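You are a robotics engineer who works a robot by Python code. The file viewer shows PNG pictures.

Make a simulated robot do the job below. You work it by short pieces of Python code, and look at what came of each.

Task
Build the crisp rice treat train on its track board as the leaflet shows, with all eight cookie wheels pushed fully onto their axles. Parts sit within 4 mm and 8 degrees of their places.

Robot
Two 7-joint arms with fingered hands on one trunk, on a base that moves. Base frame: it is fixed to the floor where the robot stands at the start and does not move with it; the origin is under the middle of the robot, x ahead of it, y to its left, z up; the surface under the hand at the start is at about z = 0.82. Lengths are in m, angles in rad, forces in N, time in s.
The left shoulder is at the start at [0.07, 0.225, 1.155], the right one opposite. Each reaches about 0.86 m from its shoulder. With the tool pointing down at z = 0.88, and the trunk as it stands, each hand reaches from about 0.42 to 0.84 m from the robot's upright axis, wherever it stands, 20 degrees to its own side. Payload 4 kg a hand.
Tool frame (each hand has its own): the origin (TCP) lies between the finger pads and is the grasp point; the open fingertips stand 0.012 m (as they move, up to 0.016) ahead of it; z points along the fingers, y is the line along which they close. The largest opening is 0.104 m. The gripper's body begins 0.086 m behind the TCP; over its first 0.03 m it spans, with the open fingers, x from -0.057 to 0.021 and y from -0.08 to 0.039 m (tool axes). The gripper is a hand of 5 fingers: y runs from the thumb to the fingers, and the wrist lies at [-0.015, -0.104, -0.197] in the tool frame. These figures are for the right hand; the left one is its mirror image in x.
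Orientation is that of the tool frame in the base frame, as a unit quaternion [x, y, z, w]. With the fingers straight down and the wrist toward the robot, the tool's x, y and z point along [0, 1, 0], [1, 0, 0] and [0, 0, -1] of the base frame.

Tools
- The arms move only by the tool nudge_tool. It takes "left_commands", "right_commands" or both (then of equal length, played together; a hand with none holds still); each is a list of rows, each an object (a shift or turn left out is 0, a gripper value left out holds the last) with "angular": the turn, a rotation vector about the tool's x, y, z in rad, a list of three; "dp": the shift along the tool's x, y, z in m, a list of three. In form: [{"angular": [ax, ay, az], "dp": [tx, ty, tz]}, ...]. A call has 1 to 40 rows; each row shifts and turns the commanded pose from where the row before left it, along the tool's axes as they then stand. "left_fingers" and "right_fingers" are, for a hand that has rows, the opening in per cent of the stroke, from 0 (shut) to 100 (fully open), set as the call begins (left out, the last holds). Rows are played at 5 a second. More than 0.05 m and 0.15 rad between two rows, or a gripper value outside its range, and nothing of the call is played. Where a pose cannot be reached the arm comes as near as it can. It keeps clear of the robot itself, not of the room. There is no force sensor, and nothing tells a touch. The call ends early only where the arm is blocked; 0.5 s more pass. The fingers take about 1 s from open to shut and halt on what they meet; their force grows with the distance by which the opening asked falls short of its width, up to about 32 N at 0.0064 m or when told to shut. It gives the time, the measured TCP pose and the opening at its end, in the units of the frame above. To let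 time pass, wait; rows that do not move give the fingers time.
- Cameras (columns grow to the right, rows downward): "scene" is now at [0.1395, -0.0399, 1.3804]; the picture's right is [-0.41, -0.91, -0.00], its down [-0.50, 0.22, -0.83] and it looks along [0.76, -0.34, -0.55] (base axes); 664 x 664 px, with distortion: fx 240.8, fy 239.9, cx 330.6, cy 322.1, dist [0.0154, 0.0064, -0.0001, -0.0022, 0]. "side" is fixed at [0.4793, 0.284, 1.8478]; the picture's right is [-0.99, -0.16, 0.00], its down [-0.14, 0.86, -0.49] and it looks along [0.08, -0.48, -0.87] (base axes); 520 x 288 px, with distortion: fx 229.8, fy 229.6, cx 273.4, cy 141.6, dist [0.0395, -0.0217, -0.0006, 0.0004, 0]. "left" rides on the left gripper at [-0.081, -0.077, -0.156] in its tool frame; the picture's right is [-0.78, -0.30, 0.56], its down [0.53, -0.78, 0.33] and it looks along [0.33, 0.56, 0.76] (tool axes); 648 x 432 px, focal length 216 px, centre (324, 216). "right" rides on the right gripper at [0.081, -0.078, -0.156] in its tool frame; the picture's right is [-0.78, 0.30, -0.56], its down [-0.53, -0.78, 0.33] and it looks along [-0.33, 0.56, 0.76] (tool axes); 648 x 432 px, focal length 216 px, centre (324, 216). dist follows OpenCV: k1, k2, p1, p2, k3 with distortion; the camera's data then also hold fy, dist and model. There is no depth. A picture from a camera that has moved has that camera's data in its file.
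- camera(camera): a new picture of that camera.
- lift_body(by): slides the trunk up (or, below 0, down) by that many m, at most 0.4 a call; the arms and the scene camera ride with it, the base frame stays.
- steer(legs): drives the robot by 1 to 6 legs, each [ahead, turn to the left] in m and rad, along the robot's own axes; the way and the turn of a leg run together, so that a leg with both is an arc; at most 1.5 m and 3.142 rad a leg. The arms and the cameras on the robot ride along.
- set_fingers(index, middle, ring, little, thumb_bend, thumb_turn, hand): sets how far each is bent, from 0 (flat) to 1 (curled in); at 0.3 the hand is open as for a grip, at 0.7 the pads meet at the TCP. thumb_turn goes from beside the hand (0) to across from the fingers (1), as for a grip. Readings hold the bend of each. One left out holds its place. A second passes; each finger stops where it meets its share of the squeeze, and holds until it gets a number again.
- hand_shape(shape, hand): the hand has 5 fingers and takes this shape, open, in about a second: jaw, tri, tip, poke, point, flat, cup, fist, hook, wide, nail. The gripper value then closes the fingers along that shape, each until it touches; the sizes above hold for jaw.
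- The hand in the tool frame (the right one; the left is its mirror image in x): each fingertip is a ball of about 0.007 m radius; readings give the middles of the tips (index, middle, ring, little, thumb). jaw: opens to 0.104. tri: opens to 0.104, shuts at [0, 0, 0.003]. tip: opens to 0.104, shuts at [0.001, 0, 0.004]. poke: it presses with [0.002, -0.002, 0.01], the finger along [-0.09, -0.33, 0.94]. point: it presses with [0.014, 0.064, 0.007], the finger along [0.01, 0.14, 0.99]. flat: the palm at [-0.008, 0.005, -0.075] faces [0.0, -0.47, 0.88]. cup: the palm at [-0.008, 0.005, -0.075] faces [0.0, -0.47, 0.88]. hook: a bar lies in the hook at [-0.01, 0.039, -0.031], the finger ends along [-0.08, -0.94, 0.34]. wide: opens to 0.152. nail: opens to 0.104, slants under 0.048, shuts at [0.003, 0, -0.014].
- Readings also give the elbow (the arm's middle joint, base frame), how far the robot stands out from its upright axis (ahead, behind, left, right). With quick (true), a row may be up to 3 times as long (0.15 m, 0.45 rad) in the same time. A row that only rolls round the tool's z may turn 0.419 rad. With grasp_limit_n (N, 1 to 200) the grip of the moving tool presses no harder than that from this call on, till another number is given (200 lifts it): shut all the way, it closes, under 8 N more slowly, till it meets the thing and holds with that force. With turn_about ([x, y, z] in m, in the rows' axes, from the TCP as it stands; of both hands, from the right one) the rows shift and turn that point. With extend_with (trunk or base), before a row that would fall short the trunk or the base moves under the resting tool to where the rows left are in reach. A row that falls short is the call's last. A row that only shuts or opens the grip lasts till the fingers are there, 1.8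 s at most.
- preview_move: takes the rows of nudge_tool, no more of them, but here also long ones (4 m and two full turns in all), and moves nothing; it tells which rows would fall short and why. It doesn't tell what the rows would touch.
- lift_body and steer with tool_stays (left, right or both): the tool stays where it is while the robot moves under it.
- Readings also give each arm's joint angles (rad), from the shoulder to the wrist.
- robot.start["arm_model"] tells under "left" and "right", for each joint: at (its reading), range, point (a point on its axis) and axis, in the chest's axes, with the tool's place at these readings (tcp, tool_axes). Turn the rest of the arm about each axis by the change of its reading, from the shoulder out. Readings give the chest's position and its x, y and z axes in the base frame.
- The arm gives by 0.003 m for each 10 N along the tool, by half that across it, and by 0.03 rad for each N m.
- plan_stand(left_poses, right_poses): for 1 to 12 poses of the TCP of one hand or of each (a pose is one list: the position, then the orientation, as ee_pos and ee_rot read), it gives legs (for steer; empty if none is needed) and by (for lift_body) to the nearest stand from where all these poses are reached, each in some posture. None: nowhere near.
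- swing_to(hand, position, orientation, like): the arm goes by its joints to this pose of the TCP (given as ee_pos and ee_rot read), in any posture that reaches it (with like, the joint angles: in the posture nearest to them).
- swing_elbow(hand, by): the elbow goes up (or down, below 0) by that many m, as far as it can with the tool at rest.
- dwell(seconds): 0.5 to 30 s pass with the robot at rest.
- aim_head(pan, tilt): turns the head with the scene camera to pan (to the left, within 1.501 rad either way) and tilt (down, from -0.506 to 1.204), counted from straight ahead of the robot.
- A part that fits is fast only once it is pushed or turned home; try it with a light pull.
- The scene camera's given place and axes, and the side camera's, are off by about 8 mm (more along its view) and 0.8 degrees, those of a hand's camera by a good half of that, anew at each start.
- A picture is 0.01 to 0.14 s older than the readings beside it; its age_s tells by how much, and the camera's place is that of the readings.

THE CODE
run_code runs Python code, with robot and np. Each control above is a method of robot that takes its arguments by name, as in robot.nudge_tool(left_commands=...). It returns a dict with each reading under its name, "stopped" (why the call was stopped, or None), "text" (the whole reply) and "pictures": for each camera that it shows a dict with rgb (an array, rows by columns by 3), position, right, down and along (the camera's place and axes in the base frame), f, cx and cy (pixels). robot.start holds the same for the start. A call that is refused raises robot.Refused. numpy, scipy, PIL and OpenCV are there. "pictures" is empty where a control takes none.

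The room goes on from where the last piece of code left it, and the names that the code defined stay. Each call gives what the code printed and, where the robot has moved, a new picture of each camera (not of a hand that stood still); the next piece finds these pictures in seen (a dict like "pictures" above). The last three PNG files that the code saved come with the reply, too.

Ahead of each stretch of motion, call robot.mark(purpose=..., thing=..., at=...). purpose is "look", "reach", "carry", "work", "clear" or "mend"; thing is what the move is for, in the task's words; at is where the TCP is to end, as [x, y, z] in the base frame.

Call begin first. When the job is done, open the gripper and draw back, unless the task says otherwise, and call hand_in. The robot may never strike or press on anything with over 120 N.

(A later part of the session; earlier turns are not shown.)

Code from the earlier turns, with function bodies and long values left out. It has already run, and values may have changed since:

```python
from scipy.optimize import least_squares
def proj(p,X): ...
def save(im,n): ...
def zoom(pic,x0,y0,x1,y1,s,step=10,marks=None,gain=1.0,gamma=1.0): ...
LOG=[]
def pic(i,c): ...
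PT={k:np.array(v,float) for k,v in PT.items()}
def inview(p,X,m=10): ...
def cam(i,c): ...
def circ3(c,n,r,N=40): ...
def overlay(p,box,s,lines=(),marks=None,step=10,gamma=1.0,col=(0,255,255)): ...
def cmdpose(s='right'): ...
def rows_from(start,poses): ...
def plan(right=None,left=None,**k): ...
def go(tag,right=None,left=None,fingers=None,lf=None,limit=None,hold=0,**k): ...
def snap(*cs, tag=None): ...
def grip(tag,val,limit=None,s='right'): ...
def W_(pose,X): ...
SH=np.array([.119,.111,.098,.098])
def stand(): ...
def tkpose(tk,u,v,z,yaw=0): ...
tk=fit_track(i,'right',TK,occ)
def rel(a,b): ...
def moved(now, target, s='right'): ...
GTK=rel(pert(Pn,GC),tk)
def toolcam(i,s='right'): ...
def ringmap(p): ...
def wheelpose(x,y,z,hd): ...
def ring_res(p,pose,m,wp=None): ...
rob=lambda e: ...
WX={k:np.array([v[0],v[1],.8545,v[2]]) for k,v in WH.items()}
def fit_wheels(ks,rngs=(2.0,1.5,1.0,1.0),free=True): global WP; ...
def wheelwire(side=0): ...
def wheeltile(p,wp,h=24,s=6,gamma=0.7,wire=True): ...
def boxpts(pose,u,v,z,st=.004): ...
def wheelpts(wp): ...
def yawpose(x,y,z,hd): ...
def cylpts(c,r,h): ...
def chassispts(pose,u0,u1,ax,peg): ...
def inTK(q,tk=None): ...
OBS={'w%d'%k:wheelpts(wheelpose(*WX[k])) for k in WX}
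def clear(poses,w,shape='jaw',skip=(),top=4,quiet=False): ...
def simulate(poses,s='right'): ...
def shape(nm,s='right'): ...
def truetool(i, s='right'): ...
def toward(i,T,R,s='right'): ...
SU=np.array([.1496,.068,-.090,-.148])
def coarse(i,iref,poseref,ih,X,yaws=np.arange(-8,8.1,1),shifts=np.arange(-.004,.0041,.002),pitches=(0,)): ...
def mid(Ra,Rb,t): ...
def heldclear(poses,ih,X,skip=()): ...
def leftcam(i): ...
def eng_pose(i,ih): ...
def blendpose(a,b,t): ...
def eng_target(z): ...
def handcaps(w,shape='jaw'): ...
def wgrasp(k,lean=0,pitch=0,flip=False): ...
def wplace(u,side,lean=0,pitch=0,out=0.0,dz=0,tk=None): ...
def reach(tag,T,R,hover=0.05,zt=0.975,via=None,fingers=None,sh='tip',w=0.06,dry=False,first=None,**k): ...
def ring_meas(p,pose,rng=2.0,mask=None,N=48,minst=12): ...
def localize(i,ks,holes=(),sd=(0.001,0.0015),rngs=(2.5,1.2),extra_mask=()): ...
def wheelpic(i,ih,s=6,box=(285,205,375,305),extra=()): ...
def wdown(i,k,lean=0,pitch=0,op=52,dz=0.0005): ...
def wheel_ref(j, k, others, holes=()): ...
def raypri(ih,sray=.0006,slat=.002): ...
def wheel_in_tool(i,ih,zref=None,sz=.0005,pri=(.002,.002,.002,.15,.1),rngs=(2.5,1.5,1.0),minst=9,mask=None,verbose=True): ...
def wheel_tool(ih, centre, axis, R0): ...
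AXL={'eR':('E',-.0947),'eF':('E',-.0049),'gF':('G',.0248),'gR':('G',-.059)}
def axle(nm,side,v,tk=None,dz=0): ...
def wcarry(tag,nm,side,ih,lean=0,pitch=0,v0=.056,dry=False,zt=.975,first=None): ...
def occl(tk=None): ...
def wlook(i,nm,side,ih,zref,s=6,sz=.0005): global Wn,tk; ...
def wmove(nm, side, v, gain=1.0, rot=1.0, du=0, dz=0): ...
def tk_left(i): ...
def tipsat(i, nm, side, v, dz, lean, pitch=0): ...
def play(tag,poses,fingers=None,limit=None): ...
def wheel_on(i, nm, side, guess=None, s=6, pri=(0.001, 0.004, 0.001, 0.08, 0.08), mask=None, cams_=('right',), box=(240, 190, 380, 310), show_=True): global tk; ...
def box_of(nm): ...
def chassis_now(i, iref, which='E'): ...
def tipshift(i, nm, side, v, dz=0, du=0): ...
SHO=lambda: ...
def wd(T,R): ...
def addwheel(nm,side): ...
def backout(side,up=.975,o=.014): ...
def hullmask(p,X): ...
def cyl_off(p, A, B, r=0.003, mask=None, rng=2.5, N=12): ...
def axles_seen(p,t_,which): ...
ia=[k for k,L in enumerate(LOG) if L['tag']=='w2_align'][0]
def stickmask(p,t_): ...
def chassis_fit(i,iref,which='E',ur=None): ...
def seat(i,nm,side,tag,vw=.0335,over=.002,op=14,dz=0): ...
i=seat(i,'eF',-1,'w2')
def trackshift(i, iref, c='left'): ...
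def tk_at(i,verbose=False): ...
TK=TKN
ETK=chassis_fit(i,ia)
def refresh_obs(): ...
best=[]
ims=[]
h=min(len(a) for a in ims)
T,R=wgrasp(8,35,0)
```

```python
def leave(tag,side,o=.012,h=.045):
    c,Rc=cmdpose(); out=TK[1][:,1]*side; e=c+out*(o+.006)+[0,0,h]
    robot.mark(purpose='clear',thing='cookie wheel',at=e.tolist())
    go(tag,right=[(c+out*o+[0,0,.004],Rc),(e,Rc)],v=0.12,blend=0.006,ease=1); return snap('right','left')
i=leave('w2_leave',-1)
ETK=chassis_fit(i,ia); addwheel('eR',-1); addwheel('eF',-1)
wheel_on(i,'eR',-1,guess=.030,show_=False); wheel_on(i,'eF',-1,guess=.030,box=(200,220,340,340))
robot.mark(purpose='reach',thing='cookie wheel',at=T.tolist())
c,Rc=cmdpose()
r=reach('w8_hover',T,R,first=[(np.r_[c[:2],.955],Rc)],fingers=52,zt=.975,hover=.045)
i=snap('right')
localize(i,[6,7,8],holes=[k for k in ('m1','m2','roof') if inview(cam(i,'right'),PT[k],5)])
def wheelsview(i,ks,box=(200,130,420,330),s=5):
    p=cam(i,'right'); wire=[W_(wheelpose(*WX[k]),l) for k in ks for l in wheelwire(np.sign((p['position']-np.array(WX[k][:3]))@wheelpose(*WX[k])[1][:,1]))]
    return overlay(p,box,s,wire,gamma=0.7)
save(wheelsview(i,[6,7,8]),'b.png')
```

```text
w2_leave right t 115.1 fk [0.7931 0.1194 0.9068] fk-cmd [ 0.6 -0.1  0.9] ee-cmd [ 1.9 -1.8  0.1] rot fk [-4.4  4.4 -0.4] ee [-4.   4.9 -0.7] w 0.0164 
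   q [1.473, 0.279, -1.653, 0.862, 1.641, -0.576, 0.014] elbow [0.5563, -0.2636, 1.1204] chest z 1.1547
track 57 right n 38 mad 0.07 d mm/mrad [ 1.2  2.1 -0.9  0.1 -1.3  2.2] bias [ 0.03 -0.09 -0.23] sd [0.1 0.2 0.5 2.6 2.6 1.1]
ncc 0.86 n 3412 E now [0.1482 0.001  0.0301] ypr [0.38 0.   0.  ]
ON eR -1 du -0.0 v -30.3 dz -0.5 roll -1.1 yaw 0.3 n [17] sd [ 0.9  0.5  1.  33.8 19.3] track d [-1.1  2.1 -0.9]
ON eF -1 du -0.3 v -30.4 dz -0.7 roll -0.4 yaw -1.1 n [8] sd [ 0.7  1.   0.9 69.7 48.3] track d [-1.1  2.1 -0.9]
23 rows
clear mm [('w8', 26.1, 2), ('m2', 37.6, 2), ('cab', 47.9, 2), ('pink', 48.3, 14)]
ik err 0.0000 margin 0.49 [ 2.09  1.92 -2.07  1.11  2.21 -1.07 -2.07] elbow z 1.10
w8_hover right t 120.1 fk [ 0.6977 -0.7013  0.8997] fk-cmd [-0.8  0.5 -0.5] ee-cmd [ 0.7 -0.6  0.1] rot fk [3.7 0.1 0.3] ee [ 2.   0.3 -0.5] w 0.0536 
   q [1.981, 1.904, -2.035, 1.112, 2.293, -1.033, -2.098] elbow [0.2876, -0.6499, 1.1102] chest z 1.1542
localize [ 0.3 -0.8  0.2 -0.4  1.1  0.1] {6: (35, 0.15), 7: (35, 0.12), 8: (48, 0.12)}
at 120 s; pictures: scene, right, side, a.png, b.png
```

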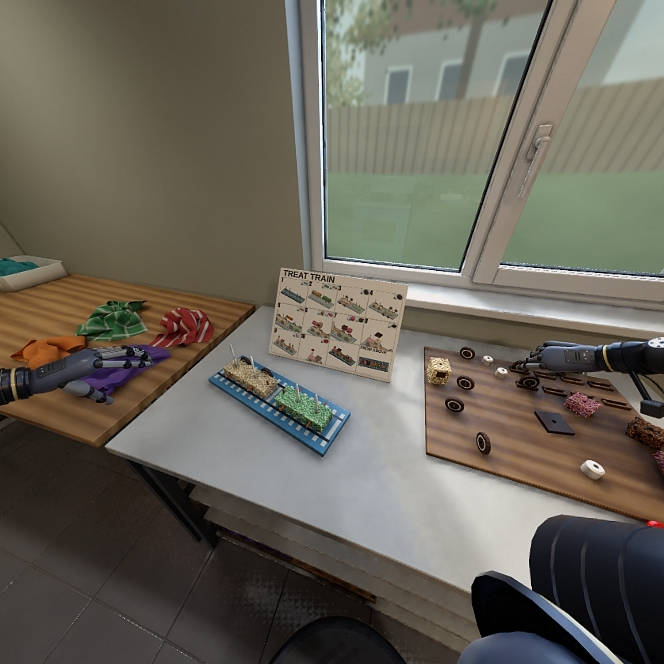

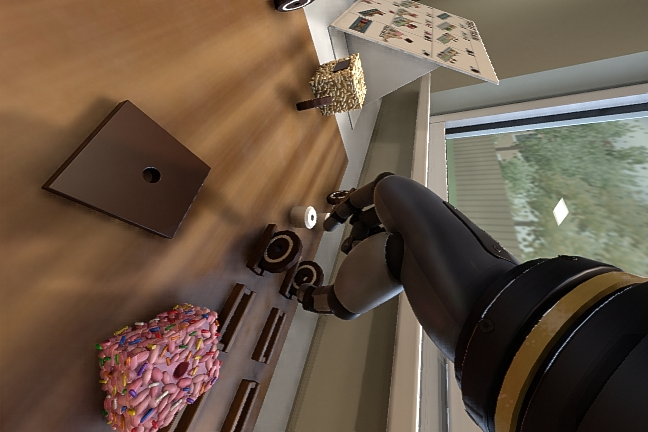

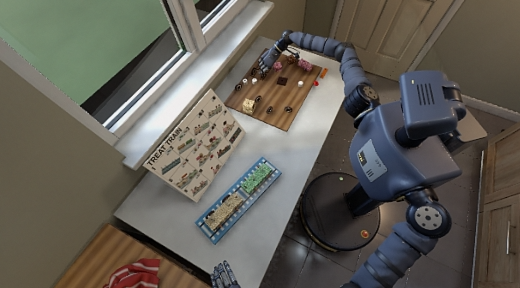

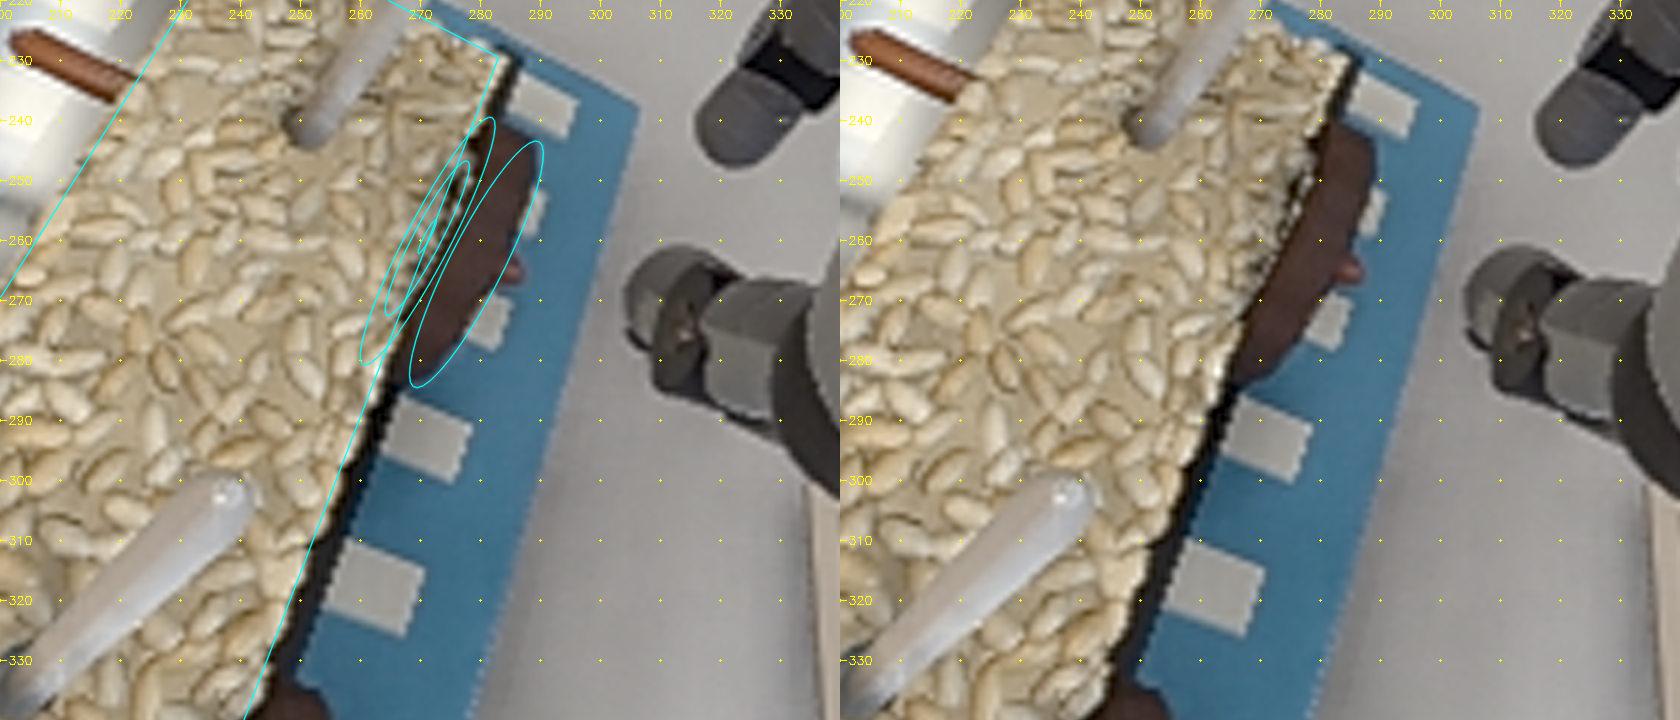

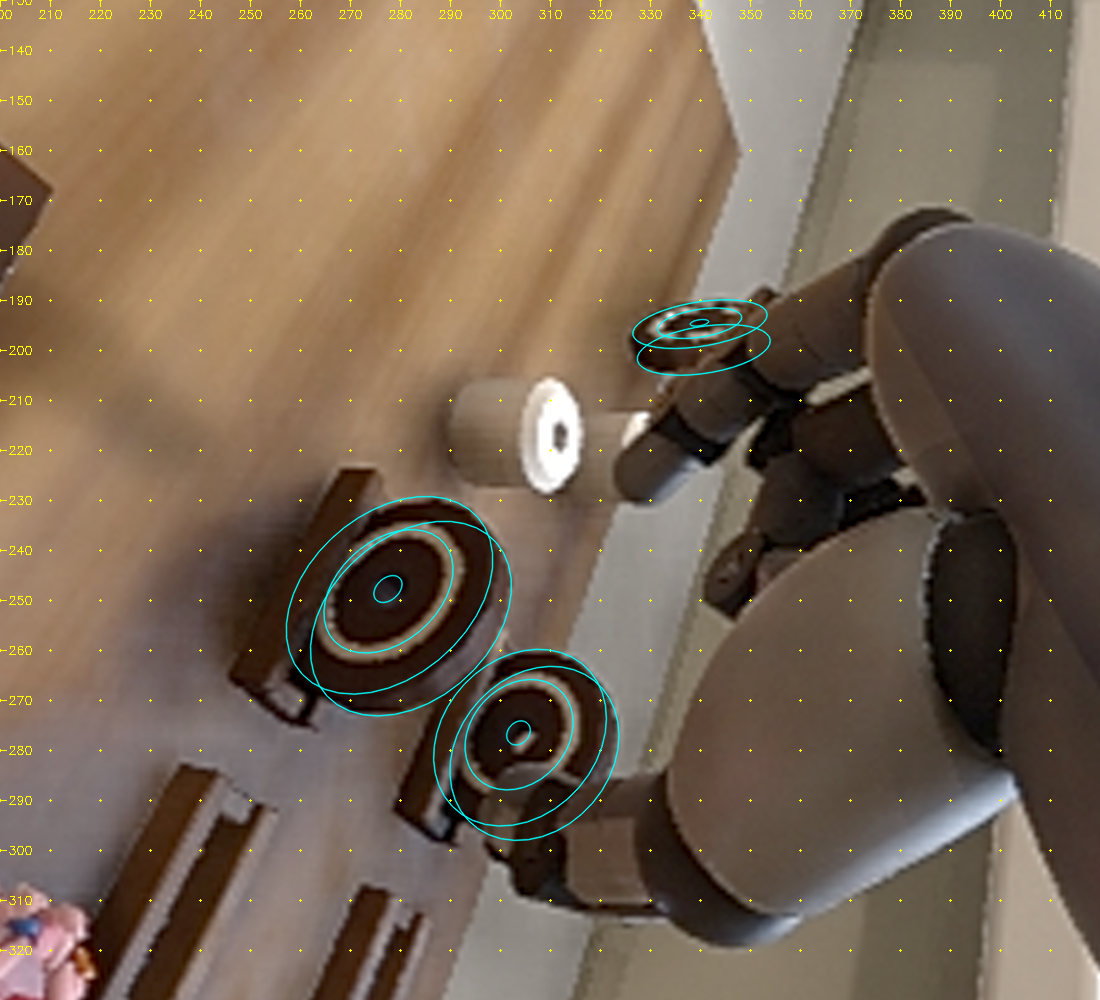

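```python
i8h=i; addwheel('eR',-1); addwheel('eF',-1)
TIPC=np.array([-0.0003,0,.004])
j,ih=wdown(i,8,35,0,op=None,dz=-.001)
ZR=wheel_ref(j,8,[7,6],holes=['roof']); save(wheelpic(j,ih),'a.png')
```

```text
w8_down right t 121.8 fk [ 0.6995 -0.7019  0.8547] fk-cmd [0.9 0.3 0.9] ee-cmd [ 0.6 -0.5 -0.2] rot fk [-1.  -3.4 -0.8] ee [-0.7  0.4  1.2] w 0.0536 
   q [2.072, 1.881, -2.255, 1.054, 2.407, -0.956, -2.224] elbow [0.2969, -0.6477, 1.1007] chest z 1.1542
[[ 0.0002  0.0341  0.0035]
 [-0.0079 -0.0039 -0.0469]
 [ 0.     -0.0347  0.0023]]
wheel in tool mm [0.1 0.2 3.1] axle dir [ 0.817 -0.001 -0.576] n 60 mad 0.07 sd [0.3 0.6 0.3 3.8 5.4]
localize [-0.5 -0.8 -0.6 -0.2 -0.3  0.4] {8: (43, 0.06)}
static [-0.1  0.3  3.4]
at 122 s; pictures: scene, right, side, a.png
```

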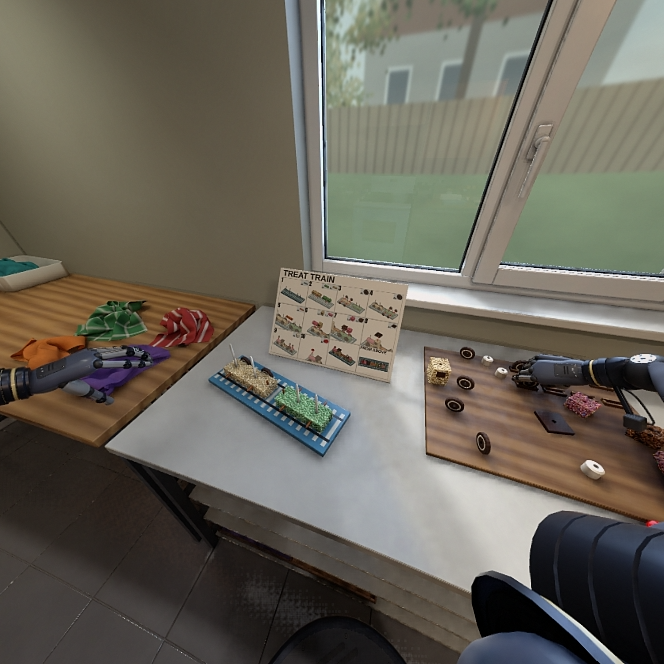

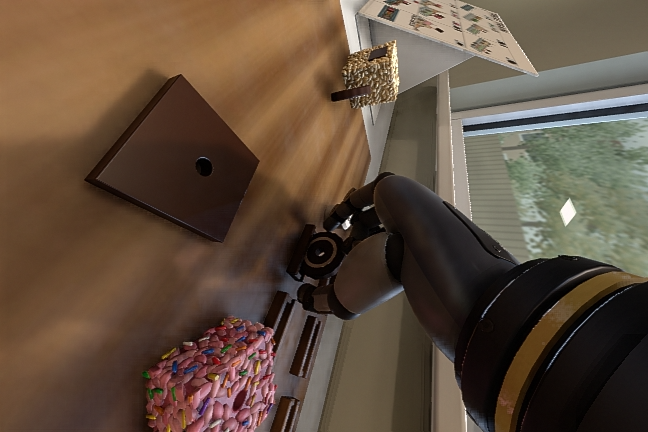

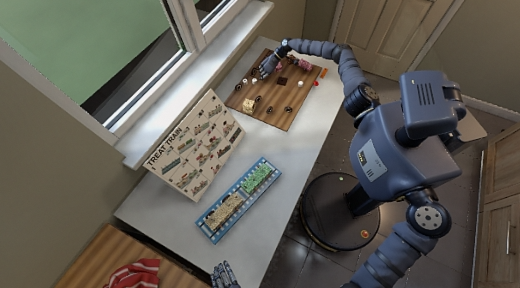

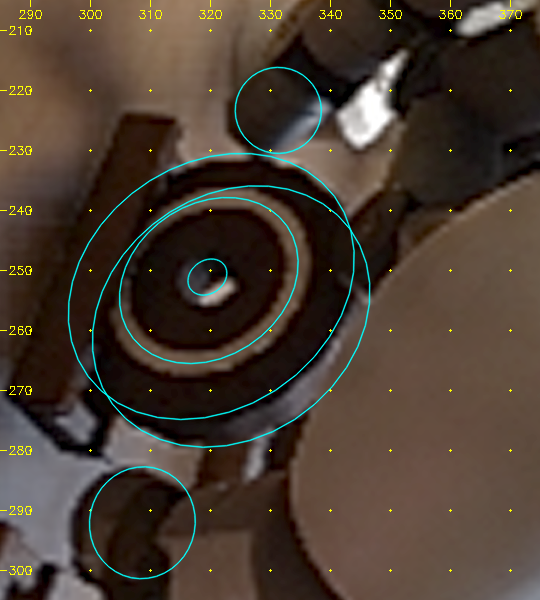

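```python
r=grip('w8_close',0,14); j=snap('right')
ih=wheel_in_tool(j,ih,ZR); save(wheelpic(j,ih),'a.png')
OBS.pop('w8',None); c,Rc=cmdpose()
wcarry('w8_carry','eR',1,ih,35,0,dry=True,first=[(c+[0,0,.035],Rc)])
```

```text
w8_close right t 122.9 fk [ 0.6987 -0.7018  0.8541] fk-cmd [0.  0.3 0.2] ee-cmd [ 0.5 -0.5 -0.1] rot fk [-1.1 -0.4  0.7] ee [-2.6  0.7  0.6] w 0.0402 
   q [2.07, 1.881, -2.255, 1.054, 2.407, -0.958, -2.224] elbow [0.2969, -0.6477, 1.1007] chest z 1.1542
   tips [[0.0004, 0.0265, 0.0037], [-0.0089, -0.0041, -0.0489], [-0.0246, -0.007, -0.0566], [-0.0363, -0.0076, -0.0639], [0.0001, -0.0276, 0.0036]] [0.55, 0.94, 0.96, 0.98, 0.53, 1.0]
wheel in tool mm [-0.5  0.4  3.2] axle dir [ 0.828 -0.028 -0.561] n 63 mad 0.11 sd [ 0.4  0.6  0.3 12.7 14. ]
26 rows
clear mm [('engine', 17.9, 2), ('s2', 27.1, 14), ('m2', 30.7, 2), ('s1', 36.0, 9)]
ik err 0.0000 margin 0.12 [ 1.32  0.18 -1.6   1.47  0.47 -1.37  0.68] elbow z 1.07
held clear mm [('engine', 9.4), ('s2', 24.2), ('m2', 36.1), ('s3', 47.7)]
not played
at 123 s; pictures: scene, right, side, a.png
```

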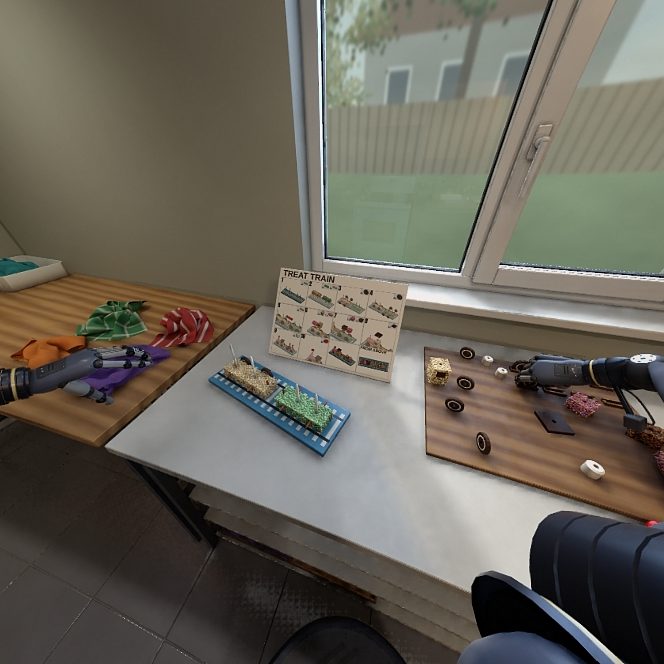

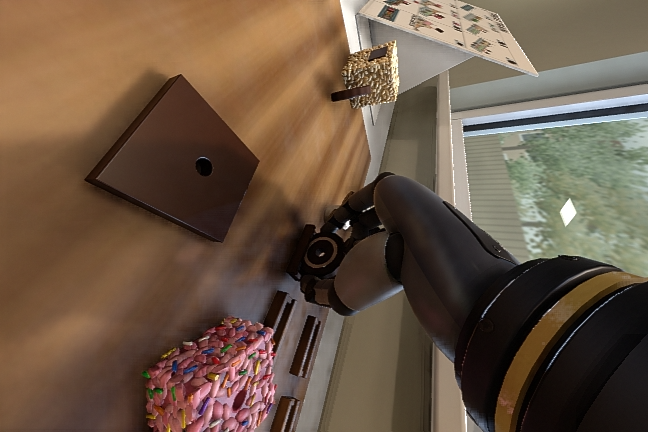

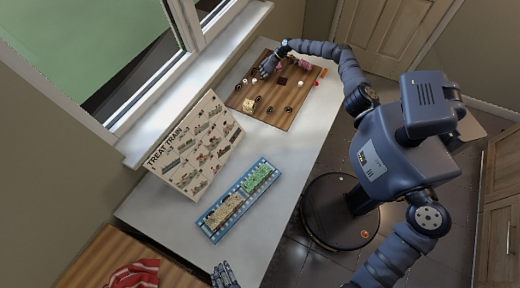

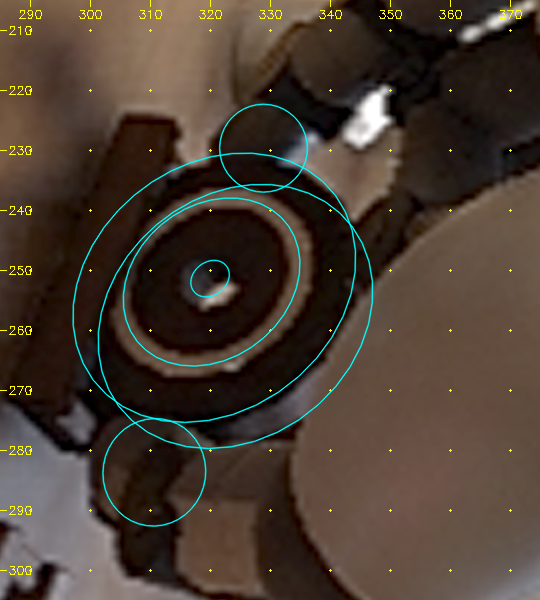

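```python
def wcarry(tag,nm,side,ih,lean=0,pitch=0,v0=.056,dry=False,zt=.975,first=None,bow=-.03,ztop=None):
    c,Rc=cmdpose(); R0=wplace(0,side,lean,pitch)[1]; T,R=wheel_tool(ih,*axle(nm,side,v0,dz=.0005),R0); T2=wheel_tool(ih,*axle(nm,side,v0+(.012 if side<0 else .03)),R0)[0]; T3=wheel_tool(ih,*axle(nm,side,v0+.012),R0)[0]
    top_=np.r_[T2[:2],ztop or zt-.01]; wp=list(first or [(c+[0,0,.035],Rc)])+[(np.r_[c[:2]+(top_[:2]-c[:2])*.08,zt-.02],mid(Rc,R,.08)),(np.r_[(c[:2]+top_[:2])/2+[bow,0],zt+.005],mid(Rc,R,.6)),(top_,R),(T3+[0,0,.025],R),(T,R)]
    pl=plan(wp,blend=0.02,ease=3)['right']; print(len(pl),'rows'); m=clear(pl[1:],.04,'tip'); simulate(pl); heldclear(pl[1:],ih,wheelpts((np.zeros(3),np.eye(3))))
    if dry or m<0.002:
        print('not played'); print(robot.preview_move(right_commands=rows_from(cmdpose(),pl))['text'][:400]); return None
    robot.mark(purpose='carry',thing='cookie wheel',at=wheel_tool(ih,*axle(nm,side,.03),R0)[0].tolist())
    return go(tag,right=wp,blend=0.02,ease=3)
wcarry('w8_carry','eR',1,ih,35,0,dry=True,bow=-.09,ztop=.945)
```

```text
26 rows
clear mm [('s2', 17.8, 2), ('engine', 17.8, 2), ('s3', 18.2, 14), ('m2', 30.6, 2)]
ik err 0.0560 margin 0.00 [ 1.32  0.18 -1.62  1.47  0.48 -1.37  0.69] elbow z 1.07
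held clear mm [('engine', 9.5), ('s2', 14.5), ('s3', 14.9), ('m2', 36.0)]
not played
right hand would fall short: row 12, 13, 14, 15 (row 12: joint 4 at its end (1 is at the shoulder); short by 0.023 m and 0.017 rad; another posture of the arm reaches the last pose; with extend_with the robot looks for a place from which the rows are in reach)
right fingertips at the last pose, as now bent (base frame): [[0.667, 0.125, 0.86], [0.631, 0.113, 0.908], [0.637, 0.105, 0.924], [0.641, 0
at 123 s; pictures: scene, side
```

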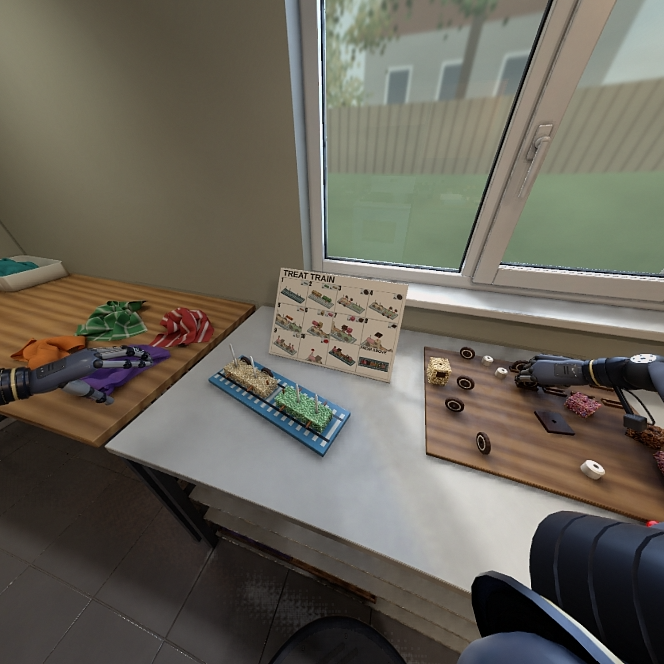

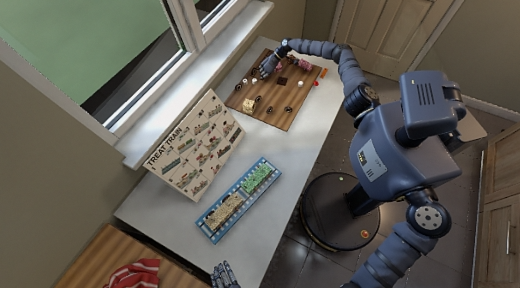

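```python
wcarry('w8_carry','eR',1,ih,35,0,dry=True,bow=0.0,zt=.985,ztop=.985)
```

```text
27 rows
clear mm [('engine', 17.8, 2), ('m2', 30.5, 2), ('s1', 36.0, 9), ('s2', 43.8, 14)]
ik err 0.0000 margin 0.19 [ 1.33  0.18 -1.63  1.47  0.49 -1.36  0.7 ] elbow z 1.07
held clear mm [('engine', 9.5), ('s2', 35.9), ('m2', 36.1), ('s1', 49.5)]
not played
every row is in reach
right fingertips at the last pose, as now bent (base frame): [[0.667, 0.125, 0.86], [0.631, 0.113, 0.908], [0.637, 0.105, 0.924], [0.641, 0.101, 0.936], [0.636, 0.081, 0.861]]
at 123 s; pictures: scene, side
```

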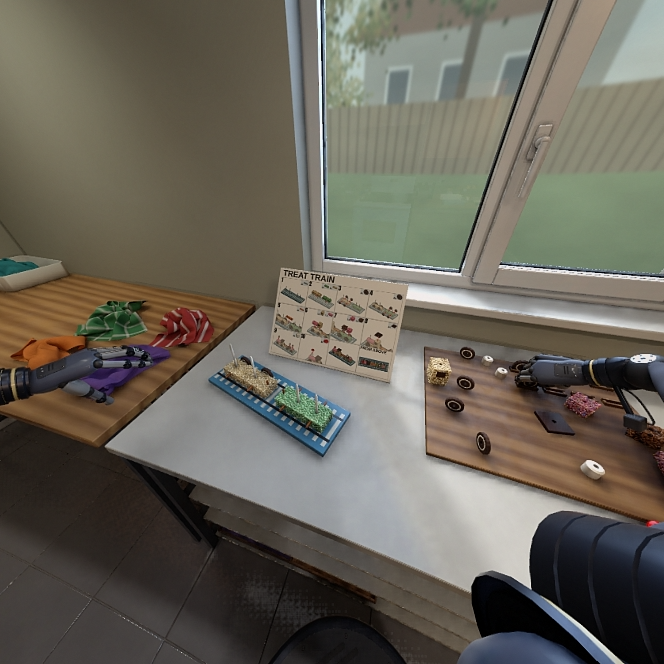

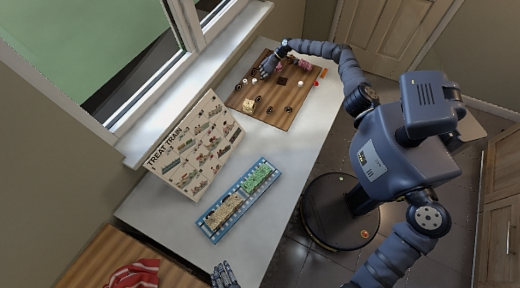

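```python
r=wcarry('w8_carry','eR',1,ih,35,0,bow=0.0,zt=.985,ztop=.985)
i=snap('right','left')
ih=wlook(i,'eR',1,ih,ZR); axles_seen(cam(i,'right'),tk,'E'); axles_seen(cam(i,'right'),tk,'G');
```

```text
27 rows
clear mm [('engine', 17.8, 2), ('m2', 30.5, 2), ('s1', 36.0, 9), ('s2', 43.8, 14)]
ik err 0.0000 margin 0.19 [ 1.33  0.18 -1.63  1.47  0.49 -1.36  0.7 ] elbow z 1.07
held clear mm [('engine', 9.5), ('s2', 35.9), ('m2', 36.1), ('s1', 49.5)]
w8_carry right t 128.8 fk [0.6503 0.104  0.8637] fk-cmd [-0.6  0.3  1.8] ee-cmd [ 1.1 -0.3  0.6] rot fk [ 0.1 -0.5  5.5] ee [-1.3 -2.7  4.7] w 0.0382 
   q [1.44, 0.164, -1.77, 1.477, 0.583, -1.302, 0.799] elbow [0.5439, -0.2278, 1.1062] chest z 1.155
wheel in tool mm [-1.7  0.5  3.4] axle dir [ 0.809 -0.015 -0.587] n 64 mad 0.13 sd [ 0.3  0.6  0.4 13.4 12.8]
track 61 right n 61 mad 0.09 d mm/mrad [-0.   0.   0.3  1.9  1.4  3. ] bias [ 0.03 -0.   -0.13] sd [0.1 0.4 0.2 2.2 1.2 1.6]
wheel vs axle mm: along track -0.2  v 54.3  height 2.5  tilt deg yaw 0.5 roll 1.7
  axle eR 1 offset -1.53 mm along [0.76 0.   0.65] r 2.4 score 5
  axle eF 1 offset 0.59 mm along [0.47 0.   0.88] r 3.0 score 21
  axle gF -1 offset 1.63 mm along [-0.92  0.01  0.4 ] r 2.7 score 2
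at 129 s; pictures: scene, right, side, a.png
```

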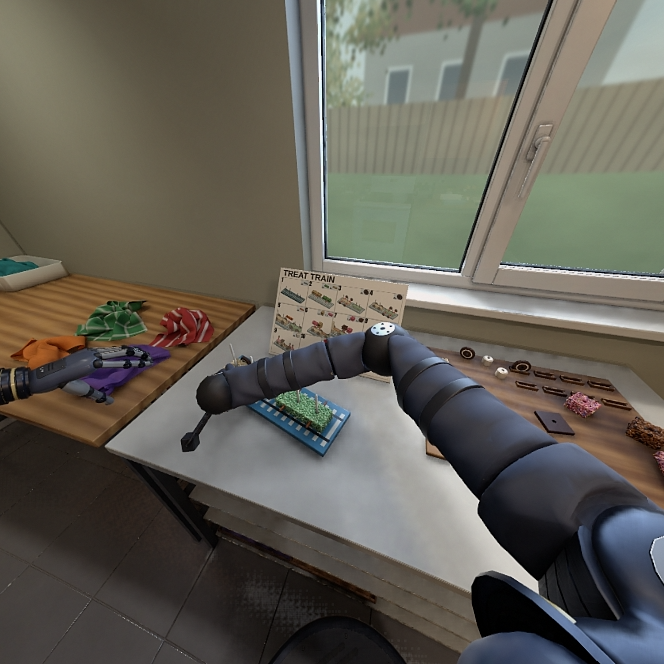

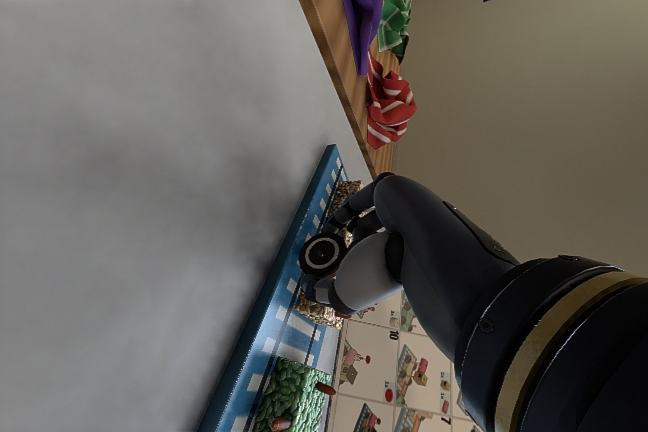

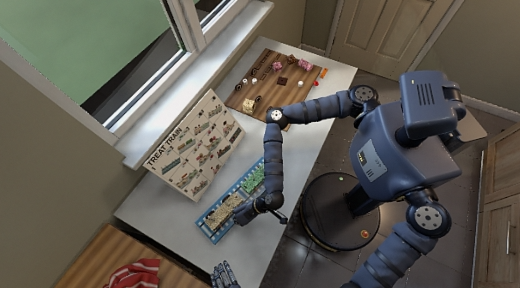

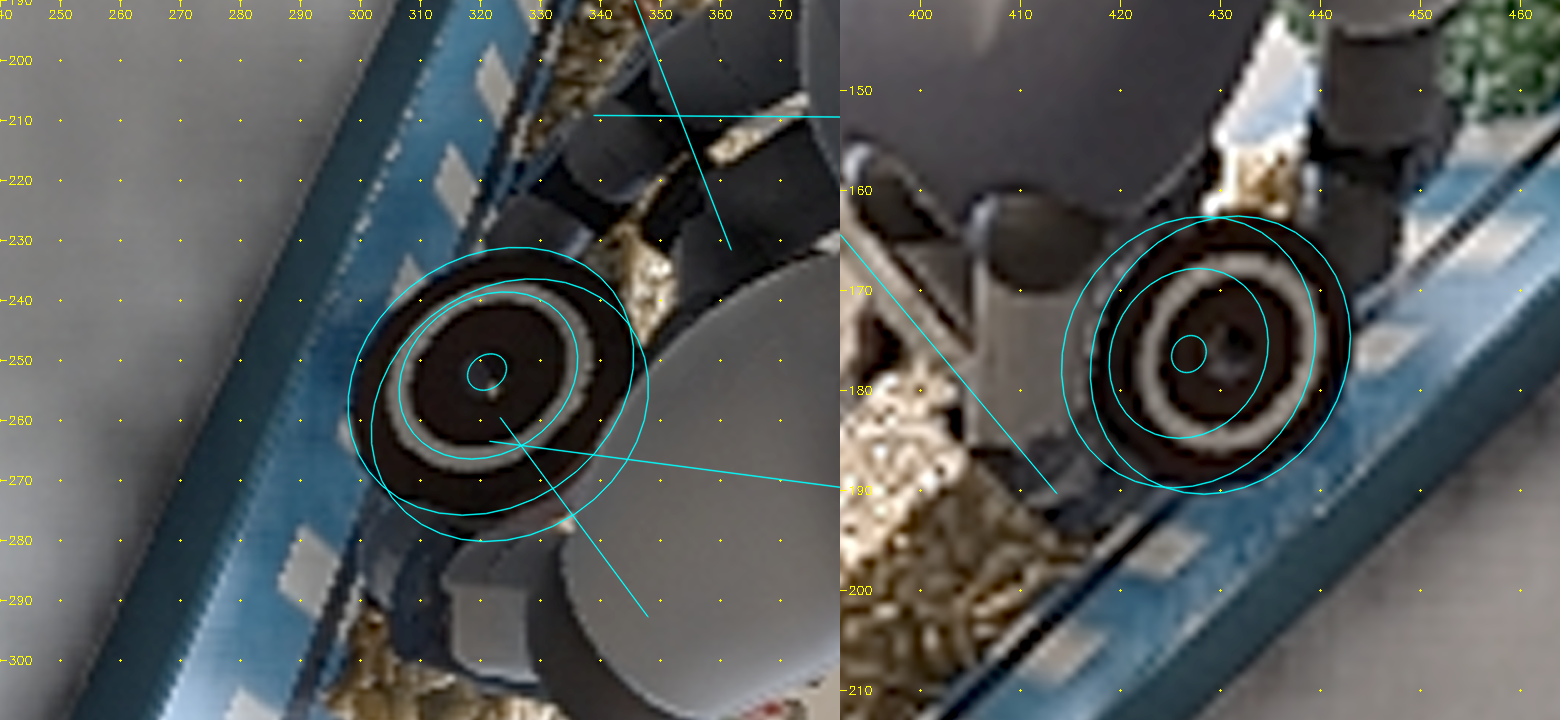

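```python
def wleft(i,nm,side,s=10):
    tl=tk_left(i); p=cam(i,'left'); Wl=inTK(rel(Wn,tk),tl); ch=inTK(ETK if AXL[nm][0]=='E' else GTK,tl); d=np.zeros(2)
    P_=lambda d:(Wl[0]+tl[1]@[d[0],0,d[1]],Wl[1])
    for rng in (2,1.2):
        m=ring_meas(p,P_(d),rng,None,N=64,minst=8); d=least_squares(lambda d:np.r_[rob(ring_res(p,P_(d),m)/.2),d/.004],d,x_scale=.001).x
    q=rel(P_(d),ch); print('left camera: along %.1f height %.1f (shift from right camera %.1f %.1f) n %d'%((q[0][0]-AXL[nm][1])*1e3,(q[0][2]+.0052)*1e3,d[0]*1e3,d[1]*1e3,len(m[0])))
    u,v=proj(p,Wl[0])[0].round(); sg=np.sign((p['position']-Wl[0])@Wl[1][:,1])
    b=overlay(p,(u-36,v-36,u+36,v+36),s,[W_(P_(d),l) for l in wheelwire(sg)]+[np.array([axle(nm,side,v_,tl)[0] for v_ in (.025,.044)])],gamma=0.7); save(b,'b.png'); return d
d=wleft(i,'eR',1)
# how the same camera saw the bare axle before
for k in (57,):
    tl=tk_left(k); print(k); axles_seen(cam(k,'left'),tl,'E'); axles_seen(cam(k,'left'),tl,'G')
```

```text
track 61 left n 184 mad 0.10 d mm/mrad [-0.3  0.1 -0.6 -0.1  0.3  0.6] bias [ 0.18  0.03 -0.05] sd [0.1 0.3 0.2 1.  0.7 1.6]
left camera: along -1.3 height 2.6 (shift from right camera -1.2 0.1) n 64
track 57 left n 198 mad 0.10 d mm/mrad [-0.4 -0.2 -0.5 -0.1 -0.   0.7] bias [ 0.18  0.02 -0.03] sd [0.2 0.3 0.2 1.  0.7 1.6]
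57
  axle eR 1 offset 2.35 mm along [ 0.78  0.01 -0.62] r 2.4 score 98
  axle eF 1 offset 2.95 mm along [ 0.96  0.01 -0.27] r 2.4 score 114
  axle gF 1 offset 1.13 mm along [ 0.57 -0.01 -0.82] r 2.4 score 108
  axle gF -1 offset -4.75 mm along [-0.57  0.01  0.82] r 3.3 score 26
  axle gR 1 offset -1.57 mm along [ 0.46 -0.   -0.89] r 3.3 score 120
  axle gR -1 offset 4.65 mm along [-0.46  0.    0.89] r 3.3 score 6
at 129 s; pictures: b.png
```

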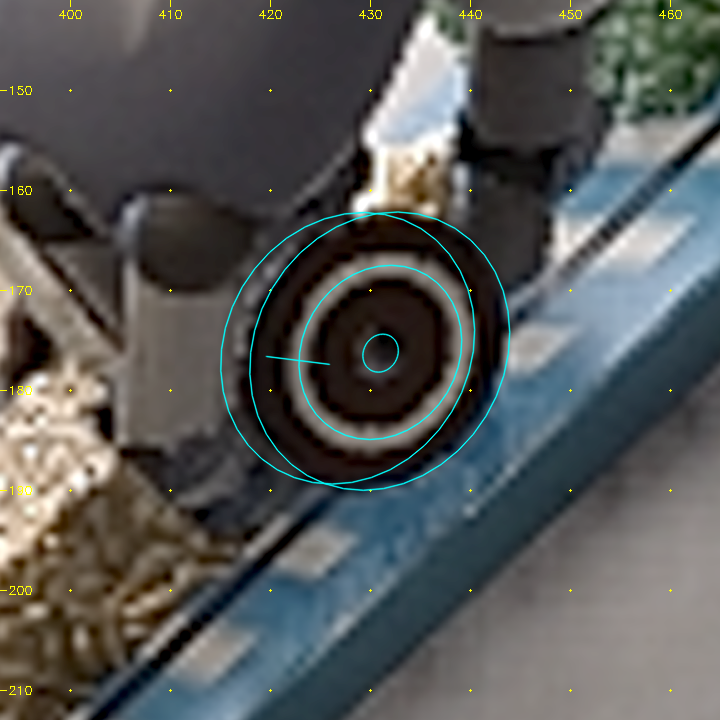

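```python
ims=[]
k=57; tl=tk_left(k); p=cam(k,'left')
for nm in ('eF','eR','gF'):
    c=axle(nm,1,.035,tl)[0]; u,v=proj(p,c)[0].round()
    wire=[circ3(axle(nm,1,v_,tl)[0],tl[1][:,1],r_) for v_,r_ in ((.025,.003),(.040,.003),(.044,.0012))]
    ims.append(np.vstack([overlay(p,(u-14,v-14,u+14,v+14),16,wire,gamma=.8),zoom(p,u-14,v-14,u+14,v+14,16,gamma=.8)]))
save(np.hstack(ims),'a.png')
p=cam(57,'right'); t_=tk_at(57); axles_seen(p,t_,'E');
p=cam(56,'right'); t_=tk_at(56); axles_seen(p,t_,'E');
```

```text
track 57 left n 198 mad 0.10 d mm/mrad [-0.4 -0.2 -0.5 -0.1 -0.   0.7] bias [ 0.18  0.02 -0.03] sd [0.2 0.3 0.2 1.  0.7 1.6]
  axle eR 1 offset 0.44 mm along [0.99 0.01 0.1 ] r 2.7 score 138
  axle eF 1 offset 0.44 mm along [0.87 0.01 0.5 ] r 2.4 score 142
  axle eR 1 offset 0.37 mm along [0.99 0.01 0.13] r 2.7 score 128
  axle eF 1 offset 0.63 mm along [0.8  0.01 0.6 ] r 2.7 score 126
at 129 s; pictures: a.png
```

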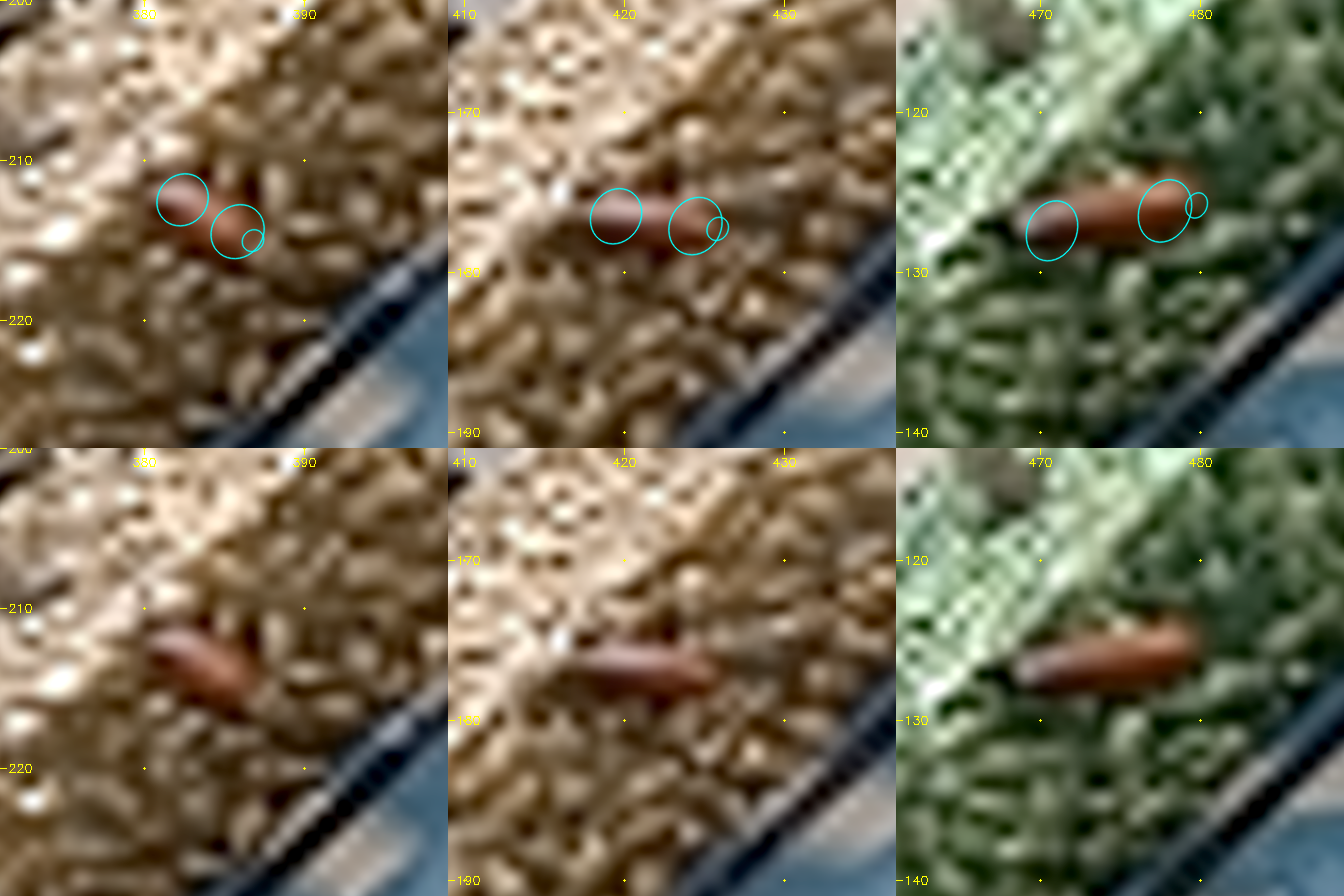

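```python
def wboth(i,nm,side):
    global Wn
    d=wleft(i,nm,side); pr=cam(i,'right')['position']; pl=cam(i,'left')['position']
    rr=tk[1].T@(Wn[0]-pr); rr/=np.linalg.norm(rr); rl=tk[1].T@(Wn[0]-pl); rl/=np.linalg.norm(rl); L=np.array([d[0],0,d[1]])
    f=lambda x:np.r_[(x-rr*(x@rr))/.0004,(x@rr)/.0012,((x-L)-rl*((x-L)@rl))/.0005]
    x=least_squares(f,np.zeros(3),x_scale=.001).x; Wn=(Wn[0]+tk[1]@x,Wn[1]); q=rel(Wn,inTK(ETK if AXL[nm][0]=='E' else GTK,tk))
    print('BOTH along %.1f v %.1f height %.1f'%((q[0][0]-AXL[nm][1])*1e3,q[0][1]*1e3,(q[0][2]+.0052)*1e3))
wboth(i,'eR',1)
T,R=wmove('eR',1,.0505,du=.0003,dz=-.0002,rot=.5)
r=go('w8_align',right=[(T,R)],v=0.025,nmin=2)
i=snap('right','left'); ih=wlook(i,'eR',1,ih,ZR); wboth(i,'eR',1)
```

```text
track 61 left n 184 mad 0.10 d mm/mrad [-0.3  0.1 -0.6 -0.1  0.3  0.6] bias [ 0.18  0.03 -0.05] sd [0.1 0.3 0.2 1.  0.7 1.6]
left camera: along -1.3 height 2.6 (shift from right camera -1.2 0.1) n 64
BOTH along -0.7 v 55.1 height 3.0
w8_align right t 129.5 fk [0.6536 0.103  0.8605] fk-cmd [-1.8  0.7  1.9] ee-cmd [-1.5  1.7  0.5] rot fk [-1.8  2.2  0.9] ee [-2.4  4.   1.9] w 0.0382 
   q [1.436, 0.161, -1.777, 1.466, 0.574, -1.3, 0.794] elbow [0.5445, -0.2273, 1.1046] chest z 1.155
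wheel in tool mm [-1.8  0.6  3.5] axle dir [ 0.808 -0.016 -0.589] n 64 mad 0.11 sd [ 0.4  0.7  0.4 13.3 12.9]
track 62 right n 58 mad 0.08 d mm/mrad [-0.2 -0.4  0.4  1.4  1.4  2.4] bias [ 0.04  0.04 -0.13] sd [0.1 0.4 0.2 2.1 1.2 1.7]
wheel vs axle mm: along track 1.1  v 51.3  height -0.7  tilt deg yaw 0.5 roll 1.1
track 62 left n 184 mad 0.11 d mm/mrad [-0.5 -0.3 -0.4 -0.1 -0.2  0.5] bias [ 0.2   0.03 -0.03] sd [0.1 0.3 0.2 1.  0.7 1.6]
left camera: along -0.2 height -0.7 (shift from right camera -1.2 0.0) n 64
BOTH along 0.5 v 52.2 height -0.3
at 130 s; pictures: scene, right, side, a.png, b.png
```

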